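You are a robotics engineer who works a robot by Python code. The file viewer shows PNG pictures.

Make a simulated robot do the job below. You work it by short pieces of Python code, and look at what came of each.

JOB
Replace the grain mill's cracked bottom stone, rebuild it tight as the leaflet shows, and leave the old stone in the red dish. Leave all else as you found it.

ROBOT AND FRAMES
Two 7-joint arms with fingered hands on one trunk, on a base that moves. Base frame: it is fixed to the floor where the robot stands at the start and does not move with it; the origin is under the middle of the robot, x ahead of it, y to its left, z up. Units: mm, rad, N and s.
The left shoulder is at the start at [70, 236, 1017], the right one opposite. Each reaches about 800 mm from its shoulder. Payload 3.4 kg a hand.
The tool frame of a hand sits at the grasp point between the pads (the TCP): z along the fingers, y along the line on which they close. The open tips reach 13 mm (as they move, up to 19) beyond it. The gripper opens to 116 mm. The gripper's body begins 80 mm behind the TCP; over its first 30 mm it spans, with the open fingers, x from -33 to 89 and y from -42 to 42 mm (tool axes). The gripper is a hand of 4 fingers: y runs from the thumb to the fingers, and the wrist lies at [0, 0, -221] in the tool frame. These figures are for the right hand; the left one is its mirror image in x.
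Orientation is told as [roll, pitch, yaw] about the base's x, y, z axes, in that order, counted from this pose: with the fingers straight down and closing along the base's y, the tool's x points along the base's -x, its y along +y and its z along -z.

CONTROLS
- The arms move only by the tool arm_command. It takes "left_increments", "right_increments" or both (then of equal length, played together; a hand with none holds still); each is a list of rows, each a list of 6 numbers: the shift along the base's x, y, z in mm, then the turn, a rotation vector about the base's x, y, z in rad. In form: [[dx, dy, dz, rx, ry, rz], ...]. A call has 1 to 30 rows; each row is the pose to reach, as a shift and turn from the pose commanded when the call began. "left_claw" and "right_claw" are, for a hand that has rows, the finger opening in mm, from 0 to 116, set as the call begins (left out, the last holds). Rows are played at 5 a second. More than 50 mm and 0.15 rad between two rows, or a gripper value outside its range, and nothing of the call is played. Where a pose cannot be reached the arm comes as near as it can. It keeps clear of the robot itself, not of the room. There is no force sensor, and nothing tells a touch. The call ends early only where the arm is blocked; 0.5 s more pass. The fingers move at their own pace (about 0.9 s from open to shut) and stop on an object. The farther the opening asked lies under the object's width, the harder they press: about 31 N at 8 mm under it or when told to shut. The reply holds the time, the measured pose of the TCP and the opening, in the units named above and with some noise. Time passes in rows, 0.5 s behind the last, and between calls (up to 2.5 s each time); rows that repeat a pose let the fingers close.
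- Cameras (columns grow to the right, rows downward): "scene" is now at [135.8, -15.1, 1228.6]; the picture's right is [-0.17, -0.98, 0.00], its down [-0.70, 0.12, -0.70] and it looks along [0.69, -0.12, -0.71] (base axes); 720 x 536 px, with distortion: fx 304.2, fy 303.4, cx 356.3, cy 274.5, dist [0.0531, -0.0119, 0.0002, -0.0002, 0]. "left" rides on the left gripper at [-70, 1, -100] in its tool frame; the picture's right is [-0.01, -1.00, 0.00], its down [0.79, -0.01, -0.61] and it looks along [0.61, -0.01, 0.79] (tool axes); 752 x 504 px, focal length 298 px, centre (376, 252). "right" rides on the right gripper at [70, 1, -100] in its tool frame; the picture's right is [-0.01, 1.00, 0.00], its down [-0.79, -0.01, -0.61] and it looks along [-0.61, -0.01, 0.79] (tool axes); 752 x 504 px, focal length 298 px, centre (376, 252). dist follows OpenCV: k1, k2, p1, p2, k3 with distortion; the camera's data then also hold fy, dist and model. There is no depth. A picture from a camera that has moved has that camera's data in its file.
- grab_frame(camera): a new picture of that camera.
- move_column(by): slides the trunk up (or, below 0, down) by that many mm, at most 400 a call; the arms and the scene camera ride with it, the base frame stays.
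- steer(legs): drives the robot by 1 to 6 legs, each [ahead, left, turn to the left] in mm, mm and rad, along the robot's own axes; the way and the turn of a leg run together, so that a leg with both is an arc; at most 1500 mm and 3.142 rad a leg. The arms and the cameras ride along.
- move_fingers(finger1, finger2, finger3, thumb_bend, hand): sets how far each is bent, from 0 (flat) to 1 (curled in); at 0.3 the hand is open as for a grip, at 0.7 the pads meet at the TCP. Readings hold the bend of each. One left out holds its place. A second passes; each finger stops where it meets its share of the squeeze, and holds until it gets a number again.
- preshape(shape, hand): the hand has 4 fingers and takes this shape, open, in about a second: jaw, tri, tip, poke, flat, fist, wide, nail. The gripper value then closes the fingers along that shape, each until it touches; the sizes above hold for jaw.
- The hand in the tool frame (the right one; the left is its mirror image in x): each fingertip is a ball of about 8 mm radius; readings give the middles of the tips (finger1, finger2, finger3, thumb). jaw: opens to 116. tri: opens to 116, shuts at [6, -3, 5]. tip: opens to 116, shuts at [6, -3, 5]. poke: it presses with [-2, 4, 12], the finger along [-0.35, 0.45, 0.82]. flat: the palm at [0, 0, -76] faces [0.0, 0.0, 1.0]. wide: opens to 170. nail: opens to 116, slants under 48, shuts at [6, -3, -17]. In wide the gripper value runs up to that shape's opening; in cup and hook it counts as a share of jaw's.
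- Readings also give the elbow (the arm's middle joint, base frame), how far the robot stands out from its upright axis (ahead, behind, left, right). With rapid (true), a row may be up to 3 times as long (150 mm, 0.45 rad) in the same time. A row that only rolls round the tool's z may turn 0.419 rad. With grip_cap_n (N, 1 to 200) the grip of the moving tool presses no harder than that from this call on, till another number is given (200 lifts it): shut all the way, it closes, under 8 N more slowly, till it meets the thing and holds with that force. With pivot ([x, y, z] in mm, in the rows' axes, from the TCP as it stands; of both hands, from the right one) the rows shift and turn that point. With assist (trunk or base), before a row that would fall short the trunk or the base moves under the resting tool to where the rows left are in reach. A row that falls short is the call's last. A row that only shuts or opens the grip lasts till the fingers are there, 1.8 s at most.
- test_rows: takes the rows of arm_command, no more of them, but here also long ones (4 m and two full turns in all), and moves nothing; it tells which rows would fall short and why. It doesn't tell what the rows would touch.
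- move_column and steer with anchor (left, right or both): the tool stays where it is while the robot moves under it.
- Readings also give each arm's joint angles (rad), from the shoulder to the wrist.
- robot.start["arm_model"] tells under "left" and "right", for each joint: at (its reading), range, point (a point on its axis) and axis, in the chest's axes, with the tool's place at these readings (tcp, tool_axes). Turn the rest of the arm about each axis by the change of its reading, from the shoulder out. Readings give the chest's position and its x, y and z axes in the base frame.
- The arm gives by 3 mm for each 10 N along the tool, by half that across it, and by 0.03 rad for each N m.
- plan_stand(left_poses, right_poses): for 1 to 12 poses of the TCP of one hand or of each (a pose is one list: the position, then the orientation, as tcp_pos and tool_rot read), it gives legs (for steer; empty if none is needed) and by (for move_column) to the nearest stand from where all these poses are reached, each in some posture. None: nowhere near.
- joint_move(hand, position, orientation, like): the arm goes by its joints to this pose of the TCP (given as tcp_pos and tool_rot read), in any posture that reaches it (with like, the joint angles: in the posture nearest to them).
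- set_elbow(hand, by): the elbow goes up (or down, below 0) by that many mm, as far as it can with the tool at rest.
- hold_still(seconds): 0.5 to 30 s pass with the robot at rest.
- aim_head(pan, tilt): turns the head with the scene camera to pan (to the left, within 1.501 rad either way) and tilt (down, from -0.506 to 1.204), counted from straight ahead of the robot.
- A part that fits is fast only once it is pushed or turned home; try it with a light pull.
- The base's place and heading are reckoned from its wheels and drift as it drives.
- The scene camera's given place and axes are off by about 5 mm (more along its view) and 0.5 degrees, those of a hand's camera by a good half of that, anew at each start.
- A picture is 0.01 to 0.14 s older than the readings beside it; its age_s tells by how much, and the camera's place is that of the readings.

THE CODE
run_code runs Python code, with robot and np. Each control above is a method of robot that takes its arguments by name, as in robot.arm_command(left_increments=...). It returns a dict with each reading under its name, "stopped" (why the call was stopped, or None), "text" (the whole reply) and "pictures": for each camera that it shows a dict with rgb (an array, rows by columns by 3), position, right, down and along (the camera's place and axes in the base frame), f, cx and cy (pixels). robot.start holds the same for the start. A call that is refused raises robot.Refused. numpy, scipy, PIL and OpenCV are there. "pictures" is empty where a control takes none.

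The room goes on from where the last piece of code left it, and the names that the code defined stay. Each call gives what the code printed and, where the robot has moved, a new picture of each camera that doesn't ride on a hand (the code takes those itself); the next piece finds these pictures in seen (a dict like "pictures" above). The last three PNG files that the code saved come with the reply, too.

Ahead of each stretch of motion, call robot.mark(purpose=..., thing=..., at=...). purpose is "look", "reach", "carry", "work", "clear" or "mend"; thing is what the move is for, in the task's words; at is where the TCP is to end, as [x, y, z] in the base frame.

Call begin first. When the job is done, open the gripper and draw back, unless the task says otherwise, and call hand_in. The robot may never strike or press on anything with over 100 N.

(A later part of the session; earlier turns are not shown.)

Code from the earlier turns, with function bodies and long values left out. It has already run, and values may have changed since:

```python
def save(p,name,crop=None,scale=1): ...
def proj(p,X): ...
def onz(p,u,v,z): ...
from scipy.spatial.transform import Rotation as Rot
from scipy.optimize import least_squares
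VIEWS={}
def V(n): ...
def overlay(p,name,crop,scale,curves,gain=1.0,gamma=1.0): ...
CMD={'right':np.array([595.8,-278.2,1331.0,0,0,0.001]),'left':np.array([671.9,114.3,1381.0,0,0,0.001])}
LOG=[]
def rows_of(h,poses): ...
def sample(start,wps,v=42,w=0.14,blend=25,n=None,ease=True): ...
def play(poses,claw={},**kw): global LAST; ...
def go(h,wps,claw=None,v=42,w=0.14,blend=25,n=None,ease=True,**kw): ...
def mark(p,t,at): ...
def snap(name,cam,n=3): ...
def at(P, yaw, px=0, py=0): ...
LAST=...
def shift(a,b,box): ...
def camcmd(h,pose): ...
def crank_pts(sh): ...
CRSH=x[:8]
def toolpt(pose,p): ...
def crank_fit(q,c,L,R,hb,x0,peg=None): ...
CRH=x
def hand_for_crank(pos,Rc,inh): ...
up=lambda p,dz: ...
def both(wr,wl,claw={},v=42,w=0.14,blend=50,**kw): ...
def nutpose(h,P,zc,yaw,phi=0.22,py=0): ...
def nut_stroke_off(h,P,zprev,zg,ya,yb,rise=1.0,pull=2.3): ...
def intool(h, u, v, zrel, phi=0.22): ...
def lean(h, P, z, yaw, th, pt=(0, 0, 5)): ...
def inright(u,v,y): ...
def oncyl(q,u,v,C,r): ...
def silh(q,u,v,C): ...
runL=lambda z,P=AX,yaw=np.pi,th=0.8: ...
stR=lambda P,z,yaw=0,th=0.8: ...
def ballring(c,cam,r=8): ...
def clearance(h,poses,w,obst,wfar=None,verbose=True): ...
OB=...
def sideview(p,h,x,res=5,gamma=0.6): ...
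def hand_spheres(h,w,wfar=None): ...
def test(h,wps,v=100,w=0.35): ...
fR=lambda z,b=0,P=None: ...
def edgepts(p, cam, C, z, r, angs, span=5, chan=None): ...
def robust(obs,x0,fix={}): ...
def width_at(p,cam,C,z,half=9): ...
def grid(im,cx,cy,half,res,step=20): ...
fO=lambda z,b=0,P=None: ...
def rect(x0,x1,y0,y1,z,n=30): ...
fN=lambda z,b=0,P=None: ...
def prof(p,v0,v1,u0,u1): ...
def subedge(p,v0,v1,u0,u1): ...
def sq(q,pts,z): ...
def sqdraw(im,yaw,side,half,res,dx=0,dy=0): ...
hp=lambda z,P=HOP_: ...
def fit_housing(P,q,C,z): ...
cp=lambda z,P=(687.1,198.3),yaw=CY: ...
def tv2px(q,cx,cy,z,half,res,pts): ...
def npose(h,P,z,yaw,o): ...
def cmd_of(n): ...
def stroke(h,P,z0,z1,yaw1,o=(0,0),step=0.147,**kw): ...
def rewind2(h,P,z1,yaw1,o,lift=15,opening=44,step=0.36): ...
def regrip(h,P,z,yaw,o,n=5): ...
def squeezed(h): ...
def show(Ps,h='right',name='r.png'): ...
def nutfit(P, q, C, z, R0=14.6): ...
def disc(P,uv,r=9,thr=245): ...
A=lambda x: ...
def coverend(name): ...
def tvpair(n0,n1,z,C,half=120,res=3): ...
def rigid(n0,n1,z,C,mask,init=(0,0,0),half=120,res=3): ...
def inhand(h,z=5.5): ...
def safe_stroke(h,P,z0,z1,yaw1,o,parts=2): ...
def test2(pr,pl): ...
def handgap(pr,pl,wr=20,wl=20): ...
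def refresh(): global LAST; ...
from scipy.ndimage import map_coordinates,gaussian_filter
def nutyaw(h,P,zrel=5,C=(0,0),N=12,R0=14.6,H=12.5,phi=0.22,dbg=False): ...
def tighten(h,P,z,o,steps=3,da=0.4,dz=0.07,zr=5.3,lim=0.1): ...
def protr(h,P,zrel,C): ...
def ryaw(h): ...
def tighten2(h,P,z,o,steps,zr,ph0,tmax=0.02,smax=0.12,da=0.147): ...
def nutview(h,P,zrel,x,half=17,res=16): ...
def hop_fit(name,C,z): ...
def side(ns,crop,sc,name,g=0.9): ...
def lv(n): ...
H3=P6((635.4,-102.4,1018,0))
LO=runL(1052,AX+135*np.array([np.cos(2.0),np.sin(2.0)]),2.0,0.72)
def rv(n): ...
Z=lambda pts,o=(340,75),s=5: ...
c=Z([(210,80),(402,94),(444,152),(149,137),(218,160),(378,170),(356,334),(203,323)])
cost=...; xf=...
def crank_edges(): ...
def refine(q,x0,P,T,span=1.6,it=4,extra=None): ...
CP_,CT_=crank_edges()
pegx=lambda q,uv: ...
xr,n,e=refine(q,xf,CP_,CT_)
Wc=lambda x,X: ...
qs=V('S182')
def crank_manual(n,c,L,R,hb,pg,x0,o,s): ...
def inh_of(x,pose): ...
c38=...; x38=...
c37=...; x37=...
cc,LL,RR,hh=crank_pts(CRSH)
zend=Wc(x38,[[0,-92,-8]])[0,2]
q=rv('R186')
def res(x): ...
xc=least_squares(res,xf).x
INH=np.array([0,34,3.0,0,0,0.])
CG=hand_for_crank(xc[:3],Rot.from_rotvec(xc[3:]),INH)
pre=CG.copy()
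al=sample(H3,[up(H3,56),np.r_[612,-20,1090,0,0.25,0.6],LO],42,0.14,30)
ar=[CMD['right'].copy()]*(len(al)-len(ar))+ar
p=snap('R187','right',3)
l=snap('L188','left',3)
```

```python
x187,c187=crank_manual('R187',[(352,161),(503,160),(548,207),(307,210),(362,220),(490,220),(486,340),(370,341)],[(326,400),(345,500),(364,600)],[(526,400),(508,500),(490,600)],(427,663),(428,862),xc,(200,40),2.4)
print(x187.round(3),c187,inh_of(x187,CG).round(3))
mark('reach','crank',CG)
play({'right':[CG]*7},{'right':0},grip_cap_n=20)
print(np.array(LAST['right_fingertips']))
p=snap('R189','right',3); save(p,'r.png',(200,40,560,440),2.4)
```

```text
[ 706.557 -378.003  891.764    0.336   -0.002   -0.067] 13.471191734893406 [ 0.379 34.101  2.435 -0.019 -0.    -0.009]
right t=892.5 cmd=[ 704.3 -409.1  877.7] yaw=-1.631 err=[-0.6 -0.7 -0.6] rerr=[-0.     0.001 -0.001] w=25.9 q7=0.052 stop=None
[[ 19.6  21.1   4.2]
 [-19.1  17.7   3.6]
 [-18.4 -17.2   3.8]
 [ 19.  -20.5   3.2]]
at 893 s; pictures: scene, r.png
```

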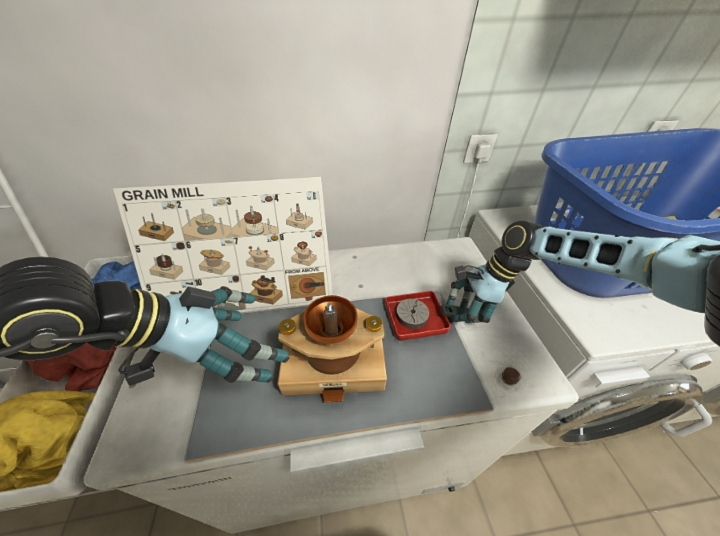

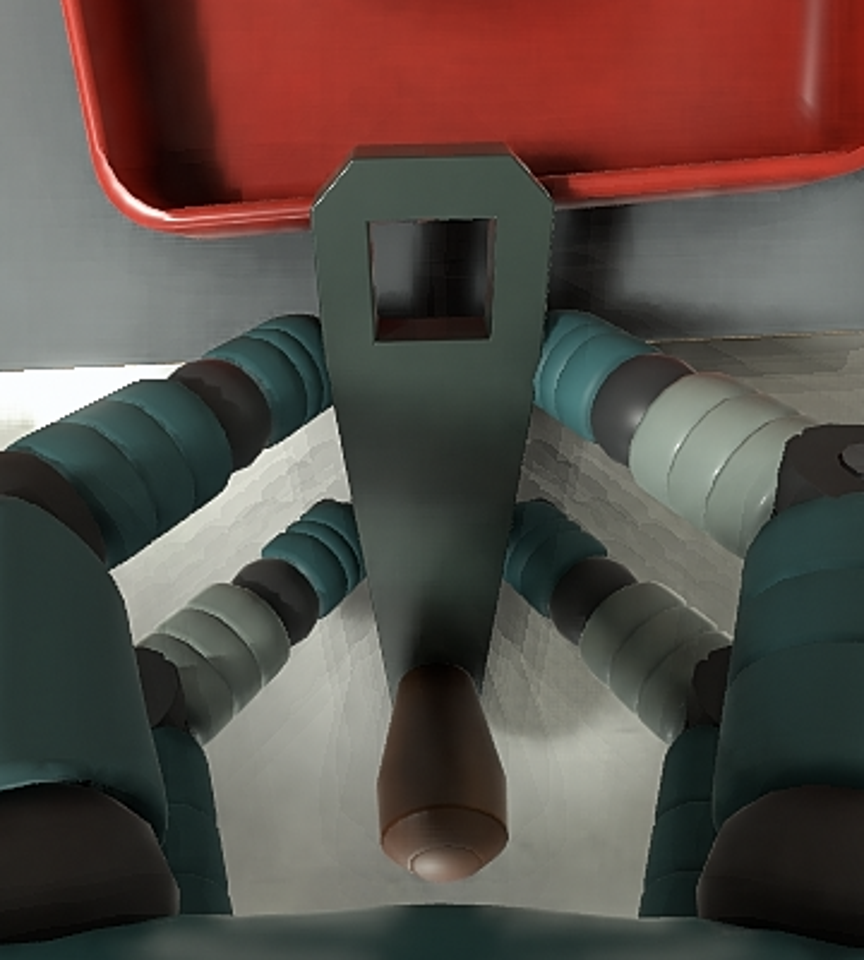

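```python
side(['L41','L185'],(355,225,430,315),9,'l.png',1.6)
x189,c189=crank_manual('R189',[(356,158),(509,156),(554,205),(312,209),(366,220),(496,218),(493,339),(376,341)],[(331,400),(352,500),(372,600)],[(535,400),(518,500),(501,600)],(438,662),(442,862),xc,(200,40),2.4)
IN=inh_of(x189,CG); print(x189.round(3),c189,IN.round(3))
```

```text
[ 707.387 -377.953  893.014    0.342   -0.001   -0.051] 17.244473525046978 [ 1.197 34.627  3.578 -0.012  0.004  0.007]
at 893 s; pictures: l.png
```

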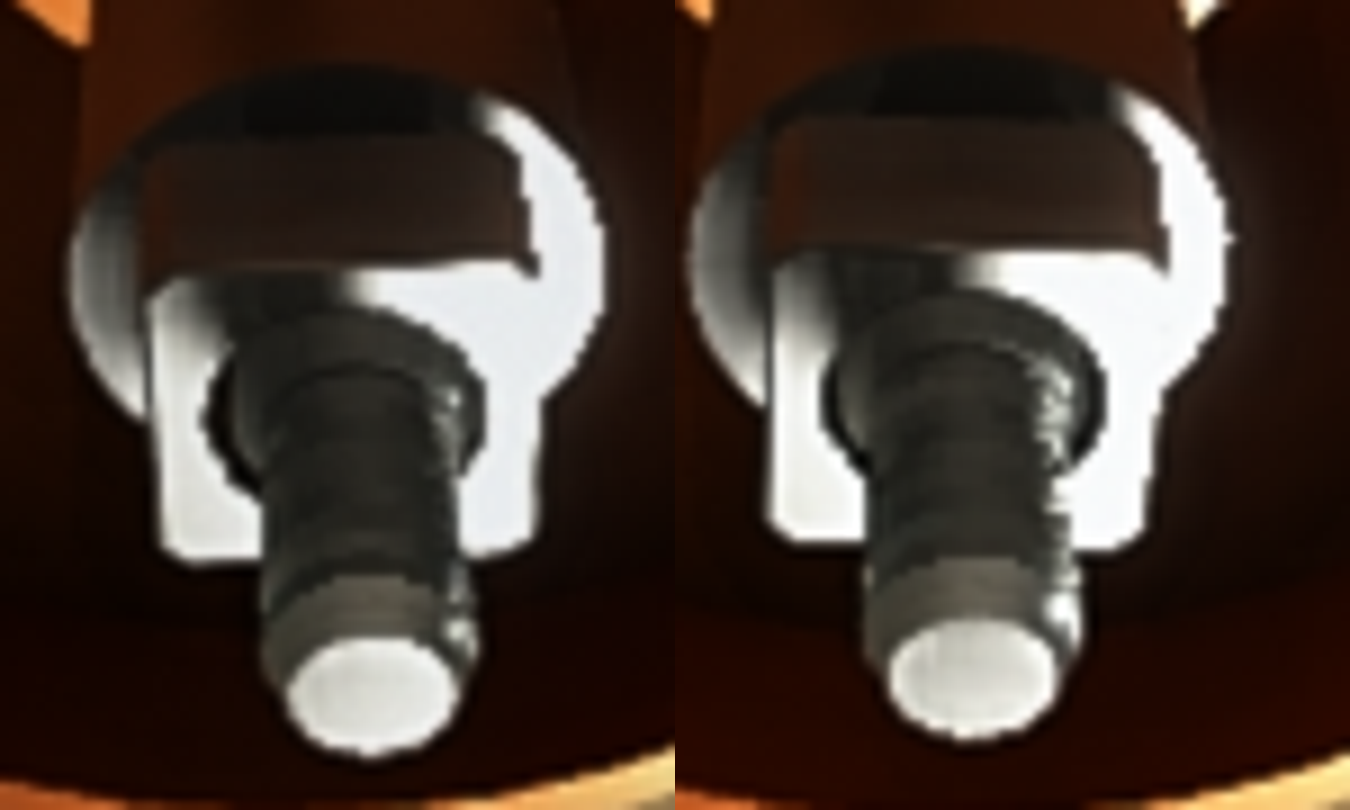

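```python
print('L41',sq(lv('L41'),Z([(147,280),(543,258),(536,553),(161,568)],(355,225),9),1039))
print('L185',sq(lv('L185'),Z([(775-675,246),(1172-675,254),(1143-675,552),(767-675,543)],(355,225),9),1039))
print('spindle top',onz(lv('L41'),*Z([(372,697)],(355,225),9)[0],1052.5),onz(lv('L185'),*Z([(972-675,679)],(355,225),9)[0],1052.5))
for n in ['R19','R20','R21','R22','R23','R24','R25','R26']: print(n,cmd_of(n).round(3))
side(['R21','R22','R34'],(300,80,460,420),2.6,'r.png',0.8)
```

```text
L41 (array([645.98, -71.58]), 0.065, array([15.4, 15.1, 15.5, 15.6]))
L185 (array([ 636.88, -100.98]), -0.016, array([15.4, 15. , 15.5, 15.5]))
spindle top [ 644.5  -72.  1052.5] [ 635.6 -101.  1052.5]
R19 [ 659.034  -84.618 1090.       0.       0.       2.45 ]
R20 [ 529.319 -460.728  900.       0.       0.       0.6  ]
R21 [ 529.319 -460.728  866.8      0.       0.       0.6  ]
R22 [ 529.319 -460.728  865.3      0.       0.       0.6  ]
R23 [ 529.319 -460.728  866.8      0.       0.       0.6  ]
R24 [ 644.5   -104.    1115.       0.       0.      -1.571]
R25 [ 645.6   -104.    1040.5      0.       0.      -1.586]
R26 [ 645.6   -104.    1040.5      0.       0.      -1.586]
at 893 s; pictures: r.png
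```

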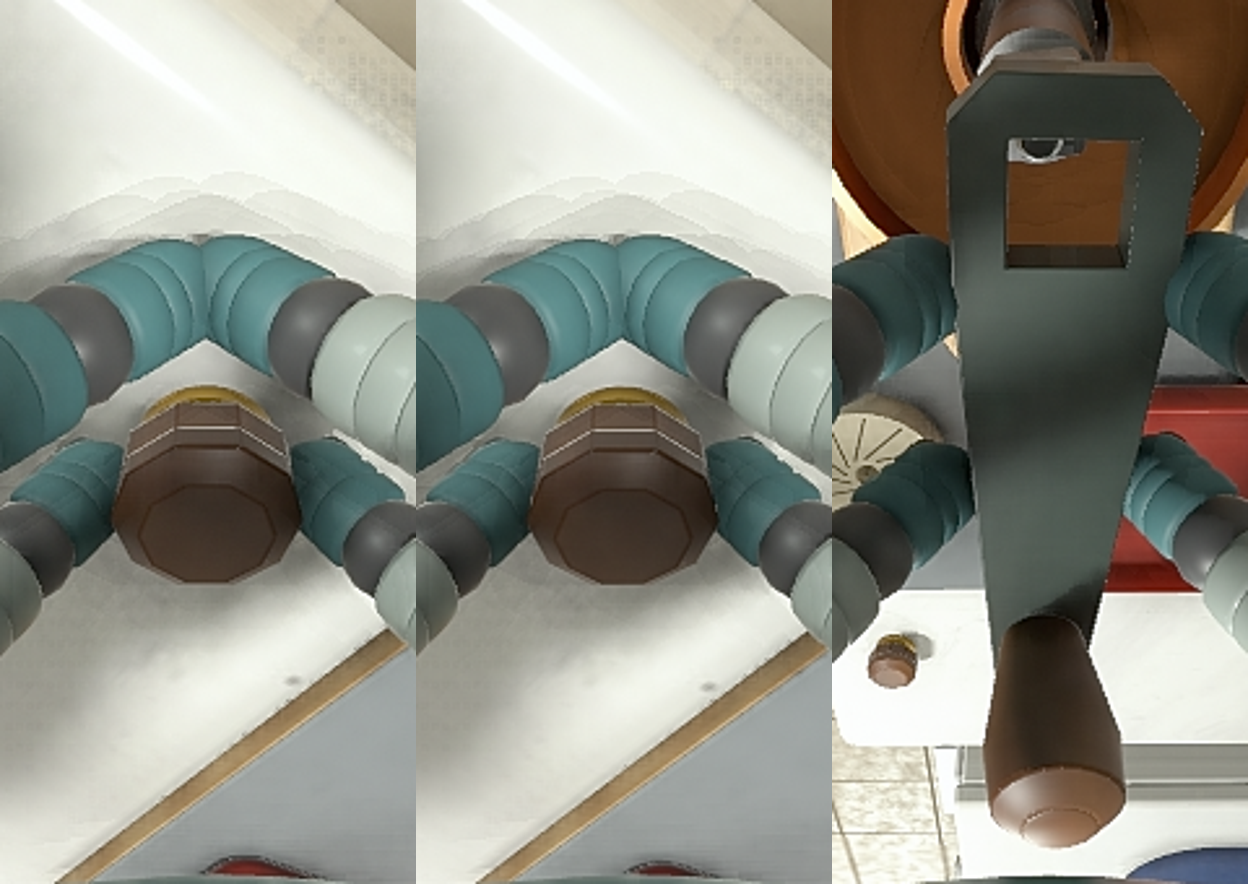

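```python
cpose=lambda x,y,z,yaw,tilt=0: hand_for_crank([x,y,z],Rot.from_euler('xyz',[tilt,0,yaw]),IN)
CH=cpose(636.8,-101,1066,-0.02); print(CH)
a=sample(CG,[up(CG,70)+[0,0,0,0,-0.08,0],np.r_[668,-275,1060,0,0.05,-1.6],np.r_[CH[:3]+[3,-35,12],CH[3:]],CH],36,0.14,45)
for p_ in a:
    Rh=Rot.from_euler('xyz',p_[3:])*Rot.from_euler('z',np.pi/2); print((p_[:3]+Rh.apply(IN[:3]+[0,15,-8])).round(),end=' ')
clearance('right',a,26,{k:OB[k] for k in ('spindle','nutR','hopper','cover')}); print(handgap(CH,LO,26,106))
r_=robot.test_rows(right_increments=rows_of('right',a)); print(r_['text'].split('\n')[0])
mark('carry','crank',cpose(636.8,-101,1040,-0.02))
play({'right':a})
p=snap('R190','right',4); save(p,'r.png',(300,70,460,250),6)
l=snap('L190','left',3); save(np.rot90(l['rgb'][150:330,290:470],2),'l.png',None,5)
```

```text
[ 634.6983 -135.5393 1062.0105    0.0036    0.0118   -1.5974]
[ 708. -361.  905.] [ 708. -360.  933.] [ 705. -348.  962.] [ 698. -324.  984.] [ 691. -298. 1003.] [ 684. -272. 1023.] [ 676. -246. 1042.] [ 668. -216. 1055.] [ 659. -184. 1063.] [ 649. -152. 1067.] [ 641. -119. 1068.] [ 638.  -96. 1062.] [ 637.  -86. 1058.]    spindle (13.9, 12, [19.0, 21.0, 5.0])
   nutR (54.2, 12, [-19.0, -21.0, 5.0])
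   hopper (27.2, 12, [19.0, -21.0, 5.0])
   cover (67.7, 12, [-19.0, -21.0, 5.0])
86.3
every row is in reach
right t=896.4 cmd=[ 634.7 -135.5 1062. ] yaw=-1.597 err=[-0.1 -0.1  2.9] rerr=[ 0.001 -0.    -0.004] w=25.9 q7=1.143 stop=None
at 896 s; pictures: scene, r.png, l.png
```

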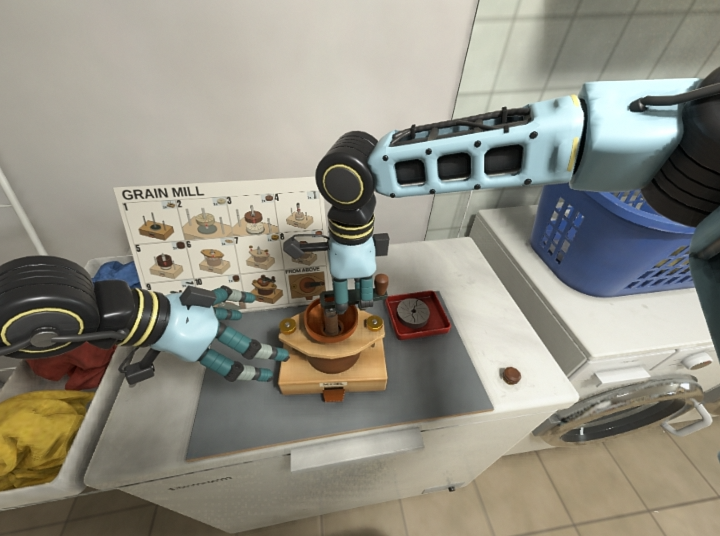

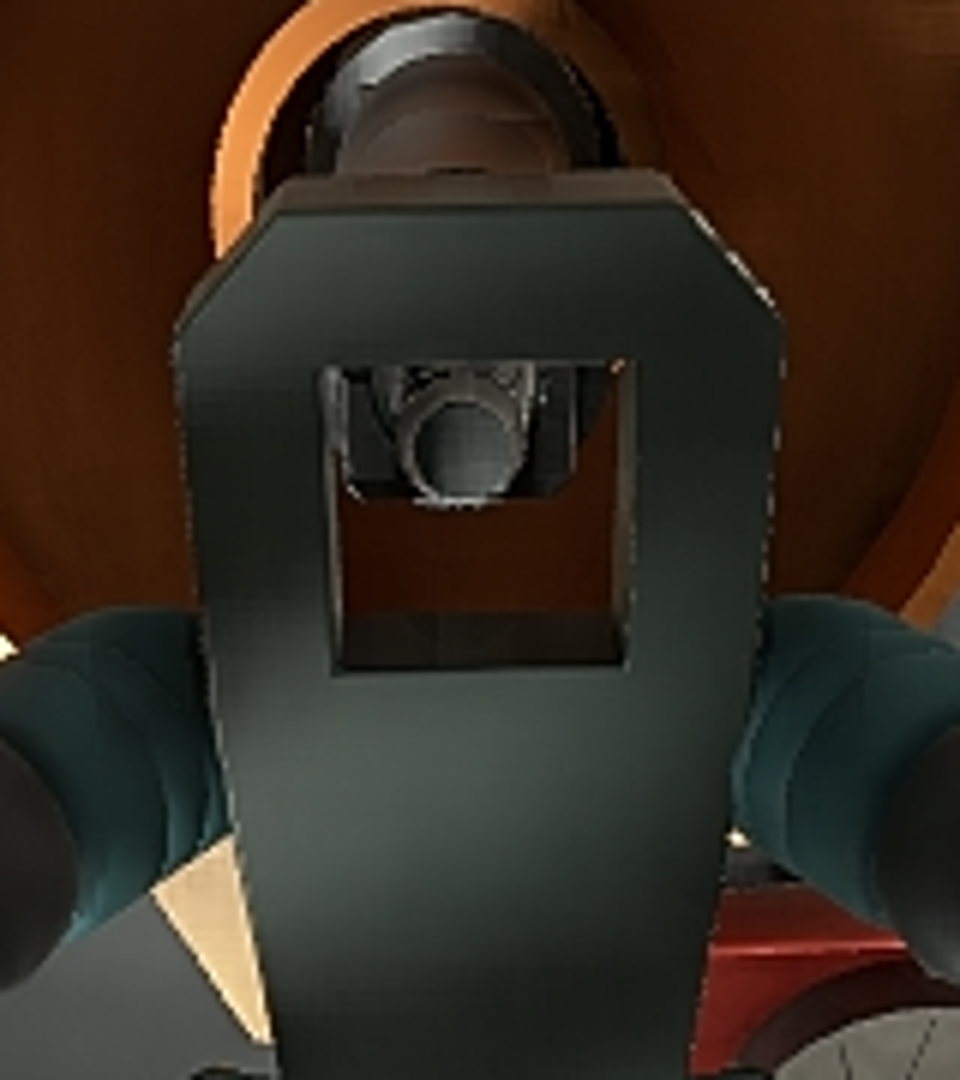

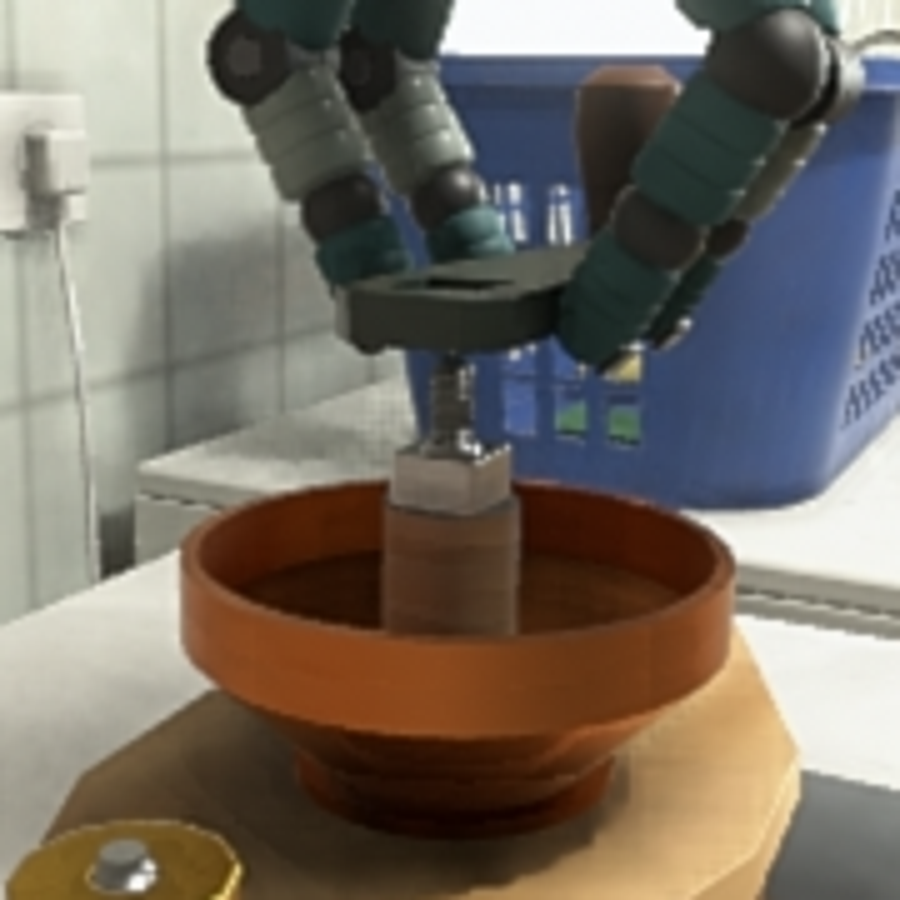

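```python
q=rv('R190'); qa=V('R190'); print(q['position'],qa['position'])
Zr=lambda pts:Z(pts,(300,70),6)
print('hole',sq(q,Zr([(319,365),(637,358),(628,668),(333,675)]),1066))
print('hole before',sq(rv('R189'),Z([(366,220),(496,218),(493,339),(376,341)],(200,40),2.4),893), shift(VIEWS['R189'][0],VIEWS['R190'][0],(335,105,425,190)))
print('spindle top',onz(q,*Zr([(464,450)])[0],1052.5), onz(qa,*Zr([(464,450)])[0],1052.5))
print('sq',[onz(q,*p_,1039).round(2) for p_ in Zr([(346,497),(573,495),(342,380),(576,380)])])
print(VIEWS['R190'][0].keys())
```

```text
[ 636.2149  -68.0183 1160.8352] [ 637.7528  -67.5542 1163.0034]
hole (array([ 636.62, -100.85]), -0.023, array([16.6, 16.1, 16.6, 16.6]))
hole before (array([ 707.38, -377.7 ]), -0.046, array([15.5, 16.9, 15.3, 16. ])) (array([10.03, -1.36], dtype=float32), 0.395)
spindle top [ 635.9 -101.  1052.5] [ 637.5 -101.  1052.5]
sq [array([ 627.7, -107.9, 1039. ]), array([ 643.2, -108.4, 1039. ]), array([ 628.1, -100.3, 1039. ]), array([ 643.4, -100.9, 1039. ])]
dict_keys(['position', 'right', 'down', 'along', 'f', 'cx', 'cy', 'age_s', 'rgb'])
at 896 s; pictures: none, as the robot has not moved
```

```python
C1=cpose(635.8,-101.3,1050,-0.025)
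go('right',[C1],v=6,ease=False)
p=snap('R191','right',4); save(np.clip(255*(p['rgb']/255)**0.7,0,255),'r.png',(335,115,425,205),11)
l=snap('L191','left',3); save(np.rot90(l['rgb'][190:290,330:430],2),'l.png',None,8)
```

```text
right t=897.3 cmd=[ 633.5 -135.8 1046. ] yaw=-1.602 err=[0.1 0.3 1.8] rerr=[ 0.001 -0.     0.001] w=25.9 q7=1.157 stop=None
at 897 s; pictures: scene, r.png, l.png
```

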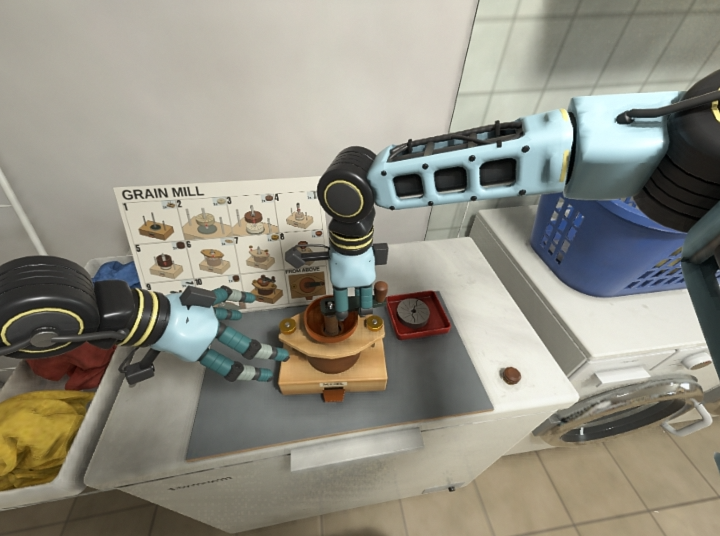

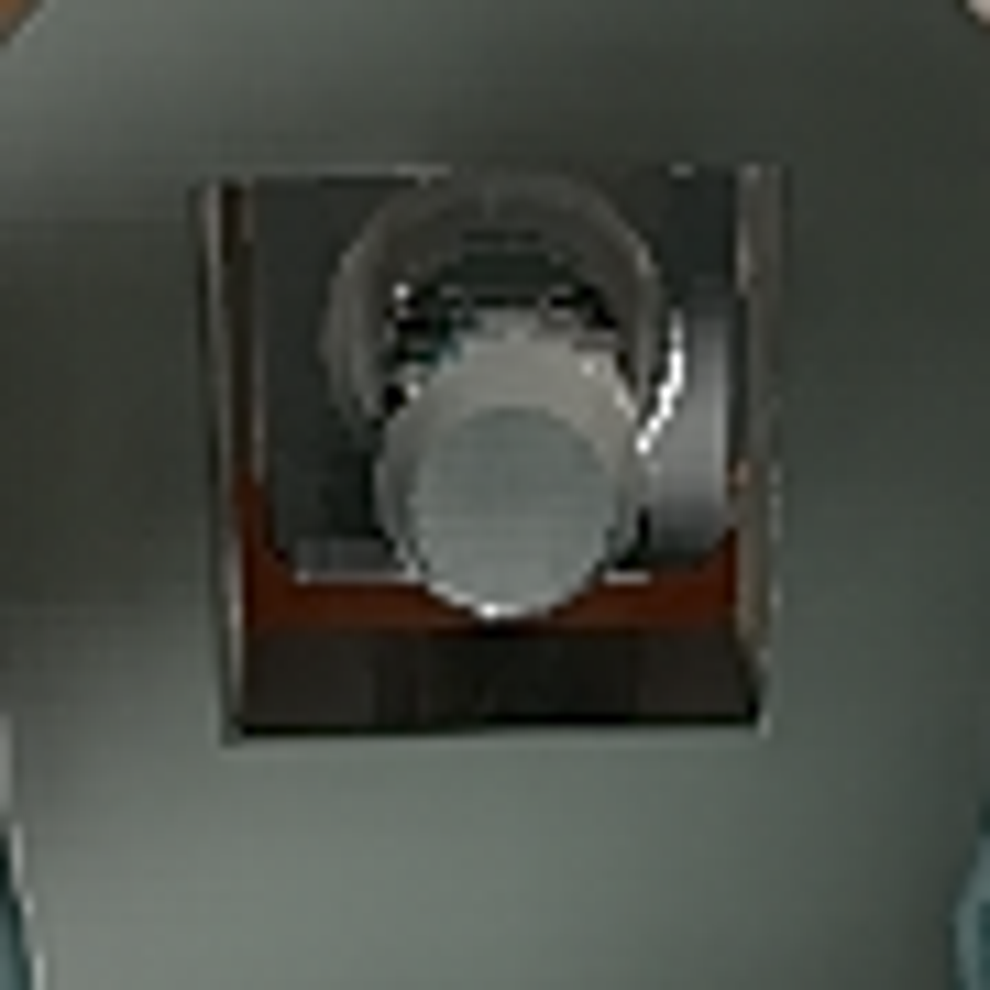

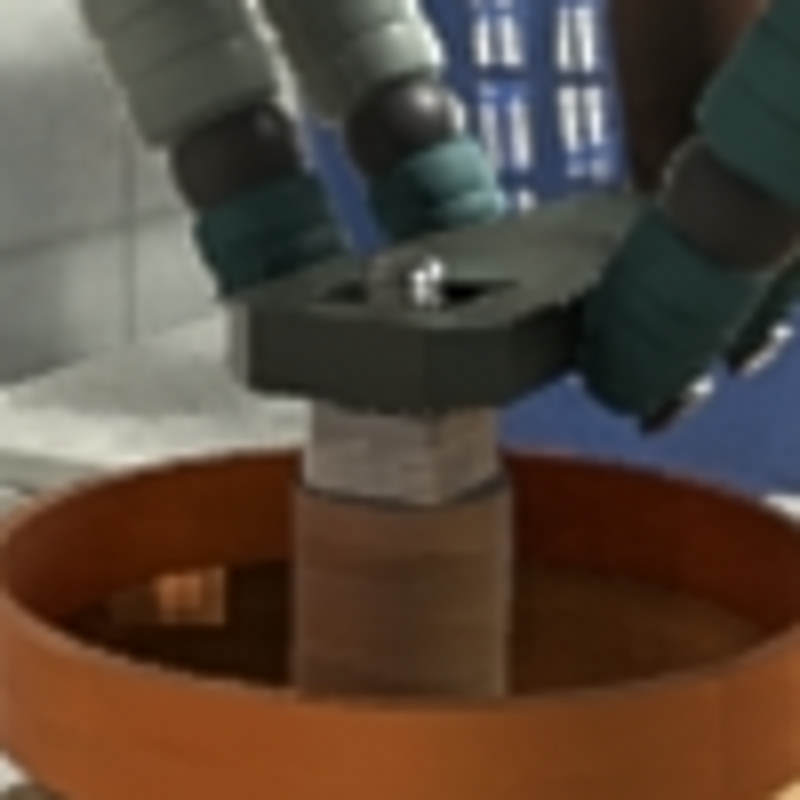

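```python
q=rv('R191'); Zr=lambda pts:Z(pts,(335,115),11)
print('hole',sq(q,Zr([(197,180),(788,165),(768,738),(226,745)]),1050))
print('hole bottom far edge',[onz(q,*p_,1042).round(2) for p_ in Zr([(250,634),(733,626)])])
for dz in (0,-1.8):
    print(dz,'spindle top',onz(q,*Zr([(516,510)])[0],1052.5+dz).round(2),'bore',onz(q,*Zr([(495,335)])[0],1039+dz).round(2))
    print('sq',[onz(q,*p_,1039+dz).round(2) for p_ in Zr([(300,582),(690,574),(254,220),(268,530),(738,220),(727,520)])])
```

```text
hole (array([ 635.65, -101.3 ]), -0.027, array([16.6, 16.4, 16.8, 16.6]))
hole bottom far edge [array([ 627.5, -109. , 1042. ]), array([ 643.2, -109.5, 1042. ])]
0 spindle top [ 636.2 -101.5 1052.5] bore [ 635.8 -100.7 1039. ]
sq [array([ 629.1, -108.5, 1039. ]), array([ 642. , -108.8, 1039. ]), array([ 628.5,  -96.9, 1039. ]), array([ 628.2, -106.7, 1039. ]), array([ 643.5,  -97.5, 1039. ]), array([ 643.2, -107. , 1039. ])]
-1.8 spindle top [ 636.2 -102.2 1050.7] bore [ 635.9 -101.3 1037.2]
sq [array([ 629. , -109.2, 1037.2]), array([ 642.1, -109.5, 1037.2]), array([ 628.4,  -97.3, 1037.2]), array([ 628. , -107.3, 1037.2]), array([ 643.7,  -98. , 1037.2]), array([ 643.4, -107.7, 1037.2])]
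at 897 s; pictures: none, as the robot has not moved
```

```python
C2=cpose(635.95,-101.35,1042.5,-0.025)
go('right',[C2],v=2.6,ease=False)
p=snap('R192','right',4); save(np.clip(255*(p['rgb']/255)**0.7,0,255),'r.png',(335,115,425,205),11)
l=snap('L192','left',3); save(np.rot90(l['rgb'][190:290,330:430],2),'l.png',None,8)
```

```text
right t=898.4 cmd=[ 633.7 -135.9 1038.5] yaw=-1.602 err=[-0.8  0.2 -0. ] rerr=[ 0.001 -0.     0.001] w=25.9 q7=1.162 stop=None
at 898 s; pictures: scene, r.png, l.png
```

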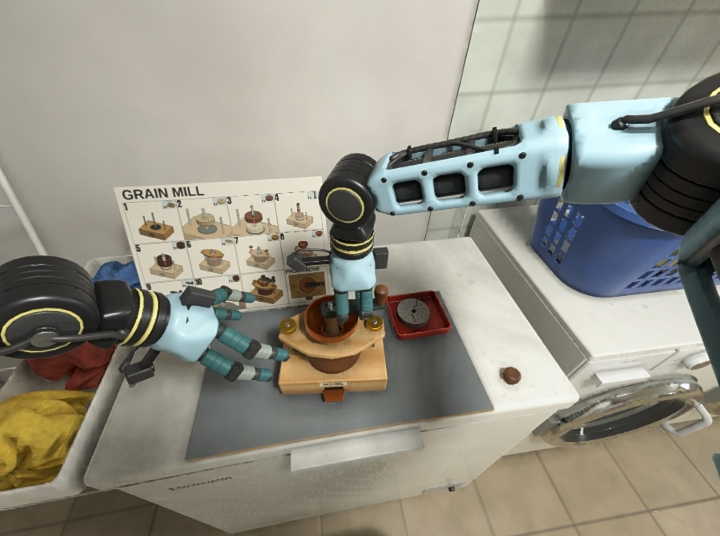

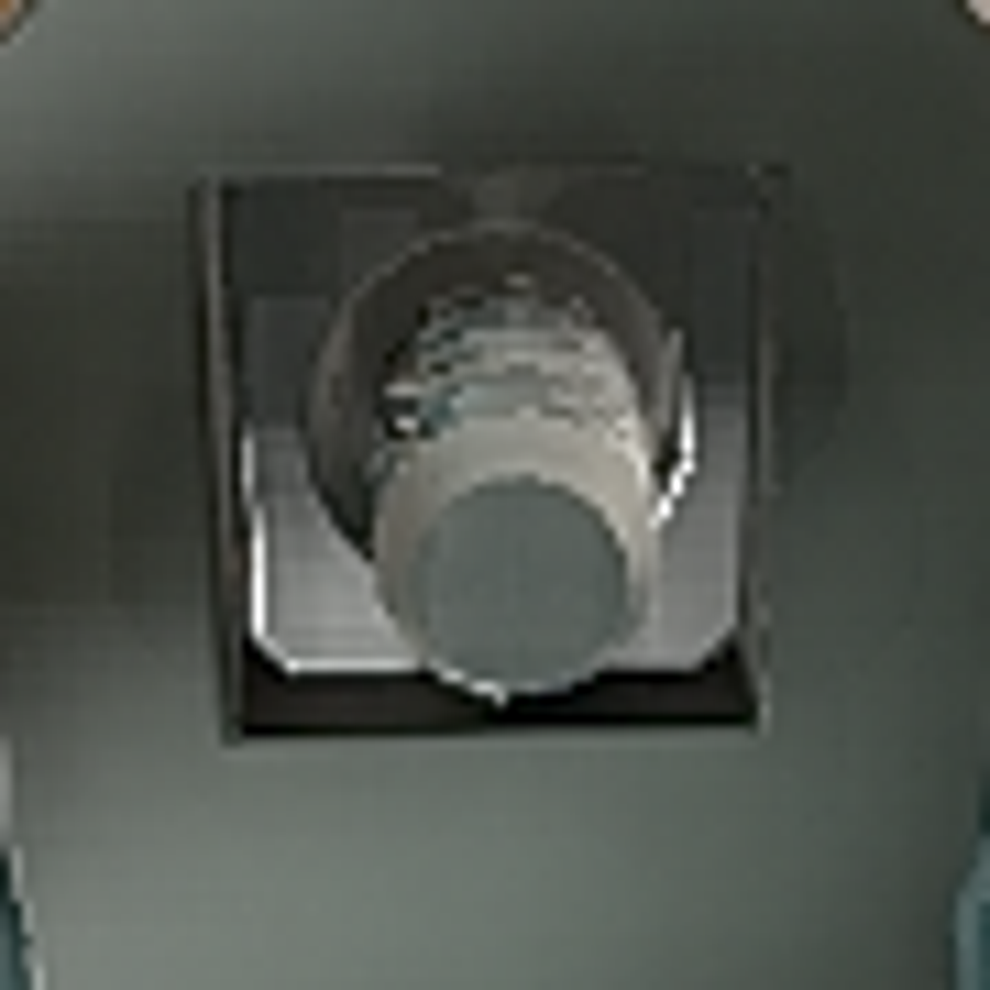

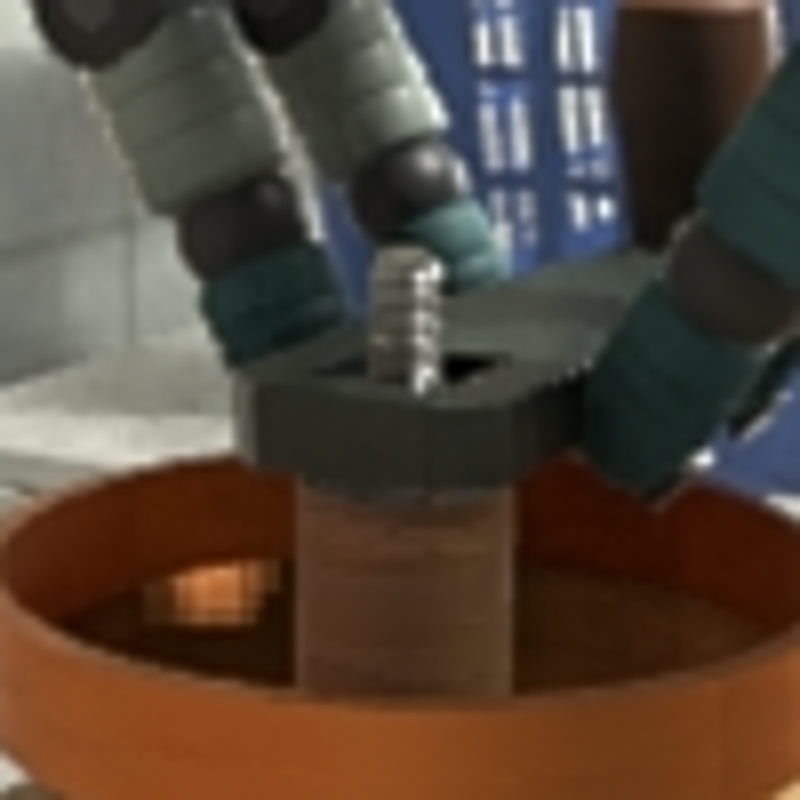

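```python
ps=[cpose(636.1,-101.35,z,yw,tl_) for z,yw,tl_ in ((1041.3,-0.04,0.005),(1040.2,-0.07,0.015),(1039.5,-0.10,0.025),(1039.2,-0.115,0.03))]
play({'right':ps})
p=snap('R193','right',4); save(np.clip(255*(p['rgb']/255)**0.7,0,255),'r.png',(335,115,425,205),11)
l=snap('L193','left',3); save(np.rot90(l['rgb'][190:290,330:430],2),'l.png',None,8)
print(np.array(LAST['right_fingertips']))
```

```text
right t=899.4 cmd=[ 630.7 -135.4 1034.2] yaw=-1.692 err=[-0.7  0.2  0.4] rerr=[ 0.001 -0.002  0.   ] w=25.9 q7=1.258 stop=None
[[ 19.6  21.1   4.2]
 [-19.1  17.7   3.6]
 [-18.4 -17.2   3.8]
 [ 19.  -20.5   3.2]]
at 899 s; pictures: scene, r.png, l.png
```

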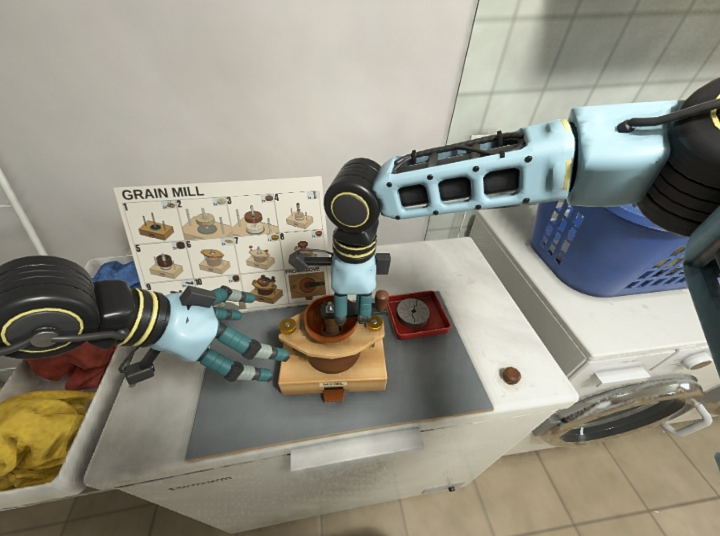

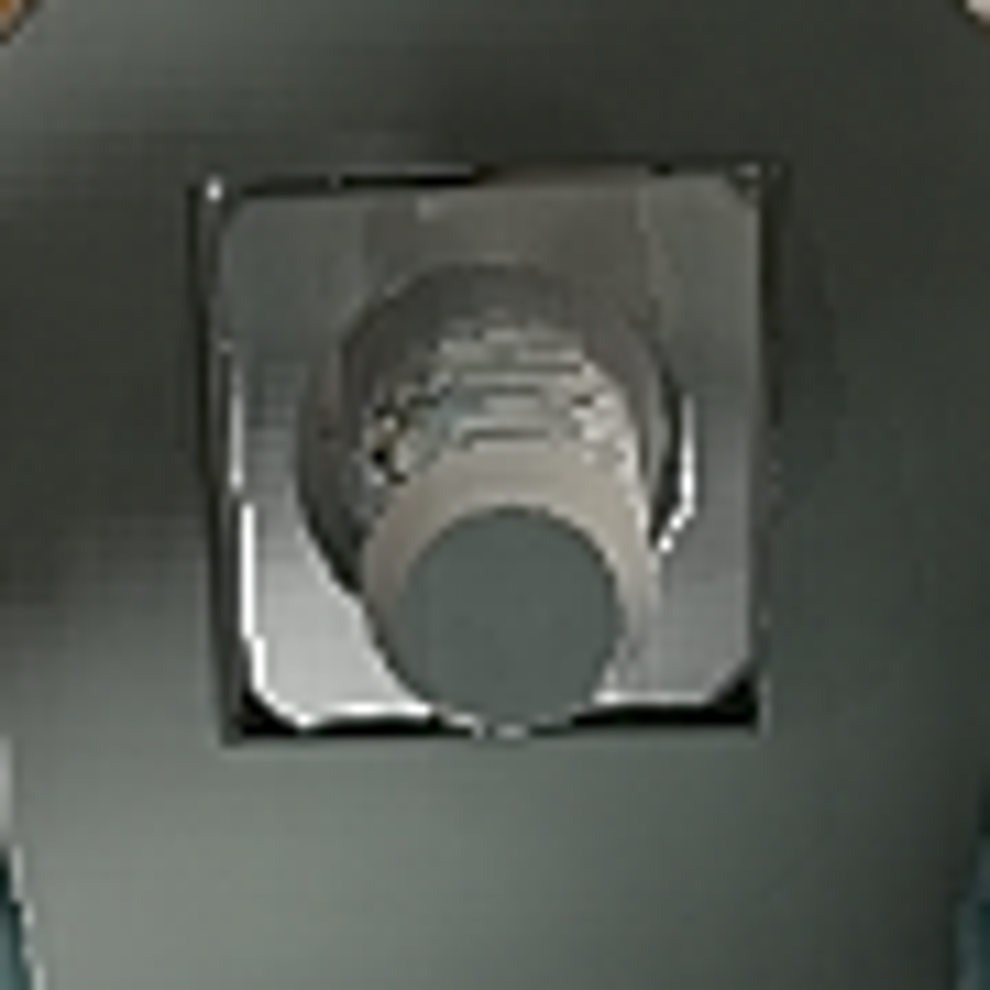

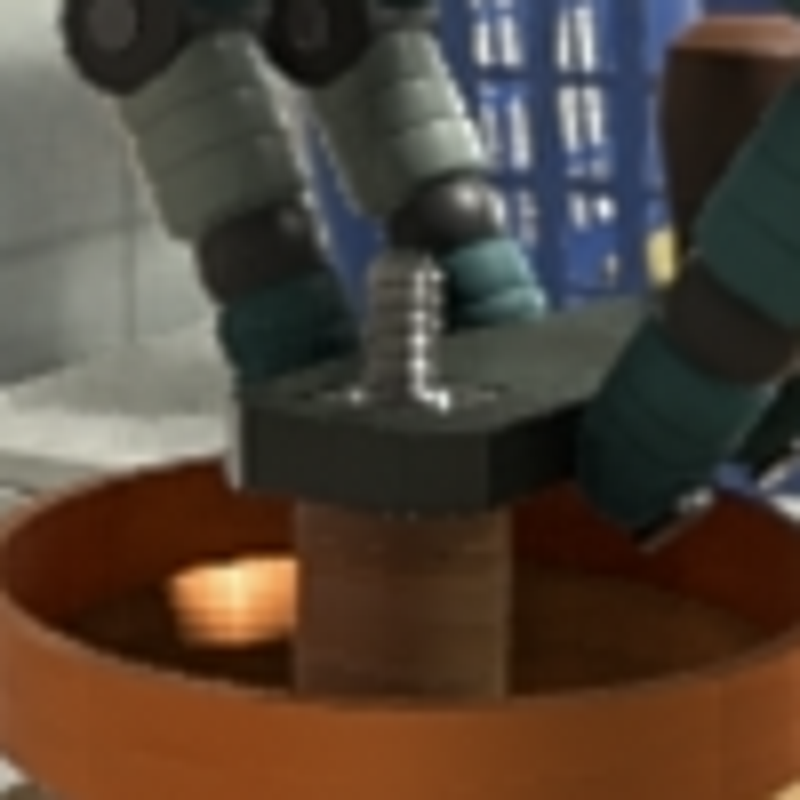

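```python
def lg(i,h):
    c,r_=LOG[i]; s_=1 if h=='right' else -1
    print(i,r_['clock'],h[0],toolpt(c[h],[-19*s_,0,0]).round(1),round(c[h][5],2),'err',(np.array(r_[h+'_tcp_pos'])-c[h][:3]).round(1),'ry',round((r_[h+'_tool_rot'][2]-c[h][5]+np.pi)%(2*np.pi)-np.pi,3),np.array(r_[h+'_fingertips'])[:,1])
for i in range(0,30): lg(i,'right')
for n in ['R8','R9','R10','R11','R12','R13','R14','R15','R16','R17','R18','R19']:
    try: print(n,cmd_of(n).round(2))
    except: pass
side(['R10','R12','R16','R18'],(320,200,440,340),3,'r.png',0.7)
side(['R20','R21','R22','R23'],(320,200,440,340),3,'l.png',0.7)
```

```text
0 9.5 r [ 621.4 -189.  1215. ] -1.6 err [0.1 1.  0.9] ry -0.001 [ 37.3  36.8 -37.1 -38.9]
1 12.7 r [ 625.2  -74.9 1115. ] -3.2 err [ 1.5 -0.3  0.3] ry 0.002 [ 37.3  36.8 -37.1 -38.9]
2 14.1 r [ 625.2  -71.9 1057. ] -3.2 err [1.1 0.  0.1] ry 0.004 [ 26.9  27.5 -26.2 -28.3]
3 16.3 r [ 625.2  -71.9 1057. ] -3.2 err [ 1.   1.  -2.7] ry 0.002 [ 6.7  6.8 -7.3 -5. ]
4 17.7 r [ 632.1  -87.7 1057. ] -2.26 err [ 1.9 -1.3  0.2] ry 0.0 [ 7.8 -2.9 -6.9  3.6]
5 19.1 r [ 632.1  -87.7 1057. ] -2.26 err [0.  0.7 0.3] ry 0.0 [ 31.6  31.6 -33.3 -31.5]
6 21.8 r [ 643.6  -72.7 1057. ] -3.3 err [0.9 0.9 0.2] ry 0.003 [ 31.6  31.6 -33.3 -31.5]
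7 27.0 r [ 643.6  -72.7 1057. ] -3.3 err [ 1.1  1.1 -0.1] ry 0.002 [  7.   20.3 -19.5  -1.9]
8 29.2 r [ 643.2  -73.3 1057. ] -2.36 err [ 1.6  1.3 -0.1] ry 0.003 [  7.   20.3 -19.5  -1.9]
9 33.0 r [ 644.4  -72.5 1059. ] 0.0 err [ 0.1 -0.4 -1.5] ry 0.004 [  7.   20.3 -19.5  -1.9]
10 36.9 r [ 644.4  -72.5 1060.5] 2.45 err [ 0.4 -0.2 -2.7] ry 0.004 [  7.   20.3 -19.5  -1.9]
11 37.9 r [ 644.4  -72.5 1058. ] 2.45 err [-0.2 -1.1  0.7] ry 0.002 [ 28.9  31.2 -31.3 -29.8]
12 41.9 r [ 644.4  -72.5 1058. ] -3.4 err [ 0.  -0.4  0.8] ry -0.0 [ 29.6  29.9 -29.8 -29.8]
13 47.0 r [ 644.4  -72.5 1058. ] -3.4 err [-0.2 -0.1 -0.3] ry 0.003 [  4.7  19.2 -19.2  -4.5]
14 51.7 r [ 644.4  -72.5 1061.5] -0.5 err [ 0.5  0.5 -2.9] ry 0.006 [  4.7  18.7 -19.4  -4.5]
15 59.1 r [ 644.4  -72.5 1062. ] 2.45 err [-0.4 -0.4 -2.2] ry -0.001 [  4.7  18.7 -20.1  -4.5]
16 61.0 r [ 644.4  -72.5 1059.8] 2.45 err [ 0.1 -0.7  0.3] ry -0.001 [ 29.1  30.8 -31.6 -30.3]
17 65.0 r [ 644.4  -72.5 1059.8] -3.4 err [-1.  -0.3  1. ] ry -0.001 [ 30.   29.3 -30.2 -30.3]
18 70.1 r [ 644.4  -72.5 1059.8] -3.4 err [-0.9  0.5 -0.8] ry -0.0 [  5.7  19.3 -19.8  -3.3]
19 74.7 r [ 644.4  -72.5 1063.5] -0.5 err [-0.7  0.1 -3.5] ry 0.002 [  5.7  19.3 -19.8  -3.3]
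20 79.4 r [ 644.4  -72.5 1064. ] 2.45 err [ 0.5 -0.6 -3.7] ry -0.001 [  5.7  19.3 -19.8  -3.3]
21 81.0 r [ 644.4  -72.5 1060.7] 2.45 err [-0.3 -0.5  0.1] ry -0.004 [ 29.2  29.7 -29.6 -30. ]
22 85.2 r [ 644.4  -72.5 1060.7] -3.4 err [-1.6  0.4  0.6] ry 0.003 [ 30.1  29.7 -29.6 -30. ]
23 90.4 r [ 644.4  -72.5 1060.7] -3.4 err [ 0.6  0.6 -0.9] ry 0.005 [  4.1  20.6 -19.7  -4.3]
24 97.0 r [ 644.4  -72.5 1065.1] 2.45 err [-0.6 -0.7  0.1] ry 0.0 [  4.1  20.6 -19.7  -4.3]
25 99.1 r [ 644.4  -72.5 1090. ] 2.45 err [-0.5  0.2 -0.4] ry -0.003 [  4.1  20.6 -19.7  -4.3]
26 104.7 r [ 545. -450.  900.] 0.6 err [ 0.4  1.8 -0.5] ry 0.004 [  4.1  20.6 -19.7  -4.3]
27 110.9 r [ 545.  -450.   866.8] 0.6 err [ 2.1 -0.5 -0.3] ry 0.004 [  4.1  20.6 -19.7  -4.3]
28 114.5 r [ 545.  -450.   864.3] 0.6 err [ 0.3 -0.5  1. ] ry 0.004 [  4.1  20.6 -19.7  -4.3]
29 116.7 r [ 545.  -450.   865.3] 0.6 err [ 1.8 -0.7  0.9] ry 0.004 [ 31.9  35.6 -35.3 -33.1]
R8 [ 662.36  -75.7  1057.      0.      0.     -3.3 ]
R9 [ 662.36  -75.7  1057.      0.      0.     -3.3 ]
R10 [ 656.69  -59.92 1057.      0.      0.     -2.36]
R11 [ 625.4  -72.5 1059.     0.     0.     0. ]
R12 [ 659.03  -84.62 1059.8     0.      0.      2.45]
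R13 [ 662.77  -77.36 1058.      0.      0.     -3.4 ]
R14 [ 627.73  -63.39 1061.5     0.      0.     -0.5 ]
R15 [ 659.03  -84.62 1059.8     0.      0.      2.45]
R16 [ 662.77  -77.36 1060.7     0.      0.     -3.4 ]
R17 [ 627.73  -63.39 1061.5     0.      0.     -0.5 ]
R18 [ 659.03  -84.62 1062.      0.      0.      2.45]
R19 [ 659.03  -84.62 1090.      0.      0.      2.45]
at 899 s; pictures: r.png, l.png
```

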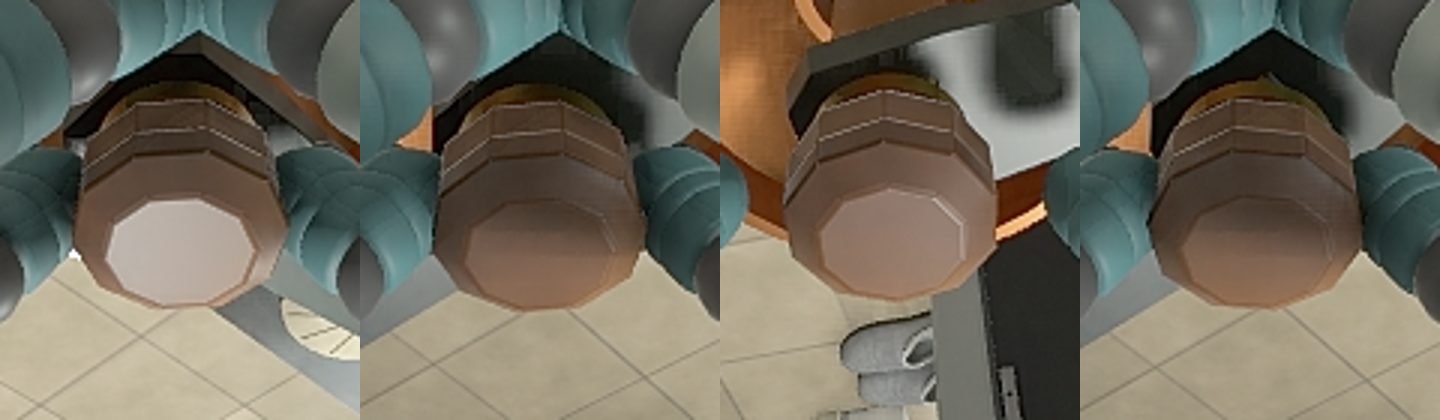

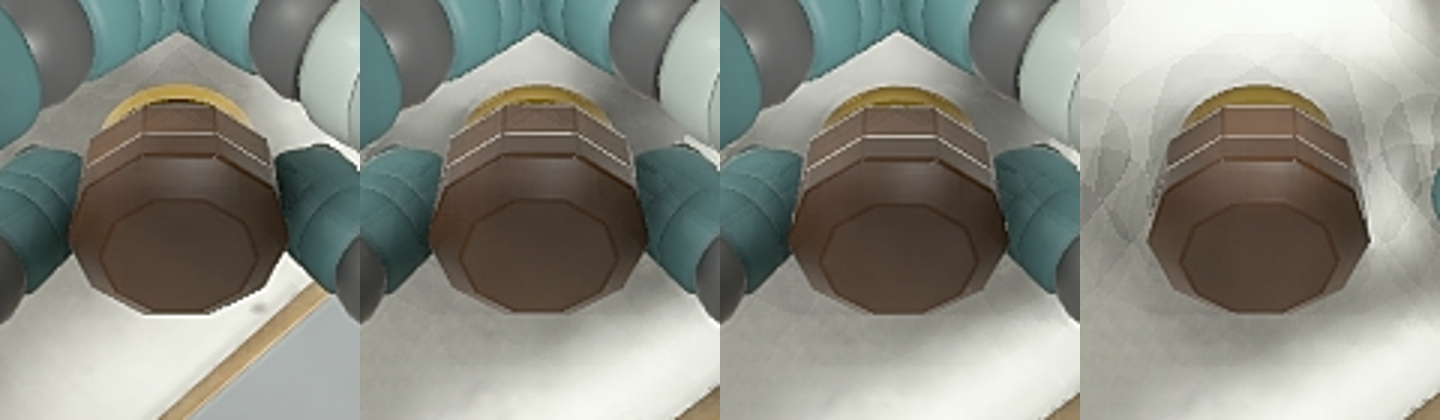

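```python
c0=CMD['right'].copy()
KP=np.array([545.,-450.])
kpose=lambda P,z,yaw,o=(0,0): nutpose('right',np.array(P)-[np.cos(yaw)*o[0]-np.sin(yaw)*o[1],np.sin(yaw)*o[0]+np.cos(yaw)*o[1]],z-4.5,yaw,0)
print(kpose(KP,865.5,0.6),at((545,-450,865.5),0.6,-19))
KH=kpose(KP,905,0.286)
OB.update(peg=(626.5,-183.5,11,1080),crank=(612,652,-195,-86,1040)); OB.pop('hub',None)
a=sample(c0,[up(c0,75),np.r_[590,-300,1090,0,0,-0.8],up(KH,50),KH],42,0.14,35); print(len(a))
clearance('right',a,44,{k:OB[k] for k in ('spindle','peg','hopper','knob')})
r_=robot.test_rows(right_increments=rows_of('right',a)); print(r_['text'].split('\n')[0])
mark('clear','crank',up(c0,75))
play({'right':[c0]*2},{'right':44},grip_cap_n=200)
p=snap('R194','right',3); save(np.clip(255*(p['rgb']/255)**0.7,0,255),'r.png',(280,70,480,420),2.6)
l=snap('L194','left',3); save(np.rot90(l['rgb'][190:290,300:430],2),'l.png',None,8)
```

```text
[ 529.3186 -460.7282  865.5       0.        0.        0.6   ] (np.float64(529.3186233167161), np.float64(-460.7282069945057), 865.5, 0.6)
19
   spindle (20.4, 0, [19.0, 30.0, 5.0])
   peg (7.5, 5, [19.0, 30.0, 5.0])
   hopper (17.7, 0, [19.0, -30.0, 5.0])
   knob (20.7, 18, [-19.0, -30.0, 5.0])
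every row is in reach
right t=900.6 cmd=[ 630.7 -135.4 1034.2] yaw=-1.692 err=[-0.7  0.2 -0.1] rerr=[-0.001 -0.     0.001] w=43.7 q7=1.258 stop=None
at 901 s; pictures: scene, r.png, l.png
```

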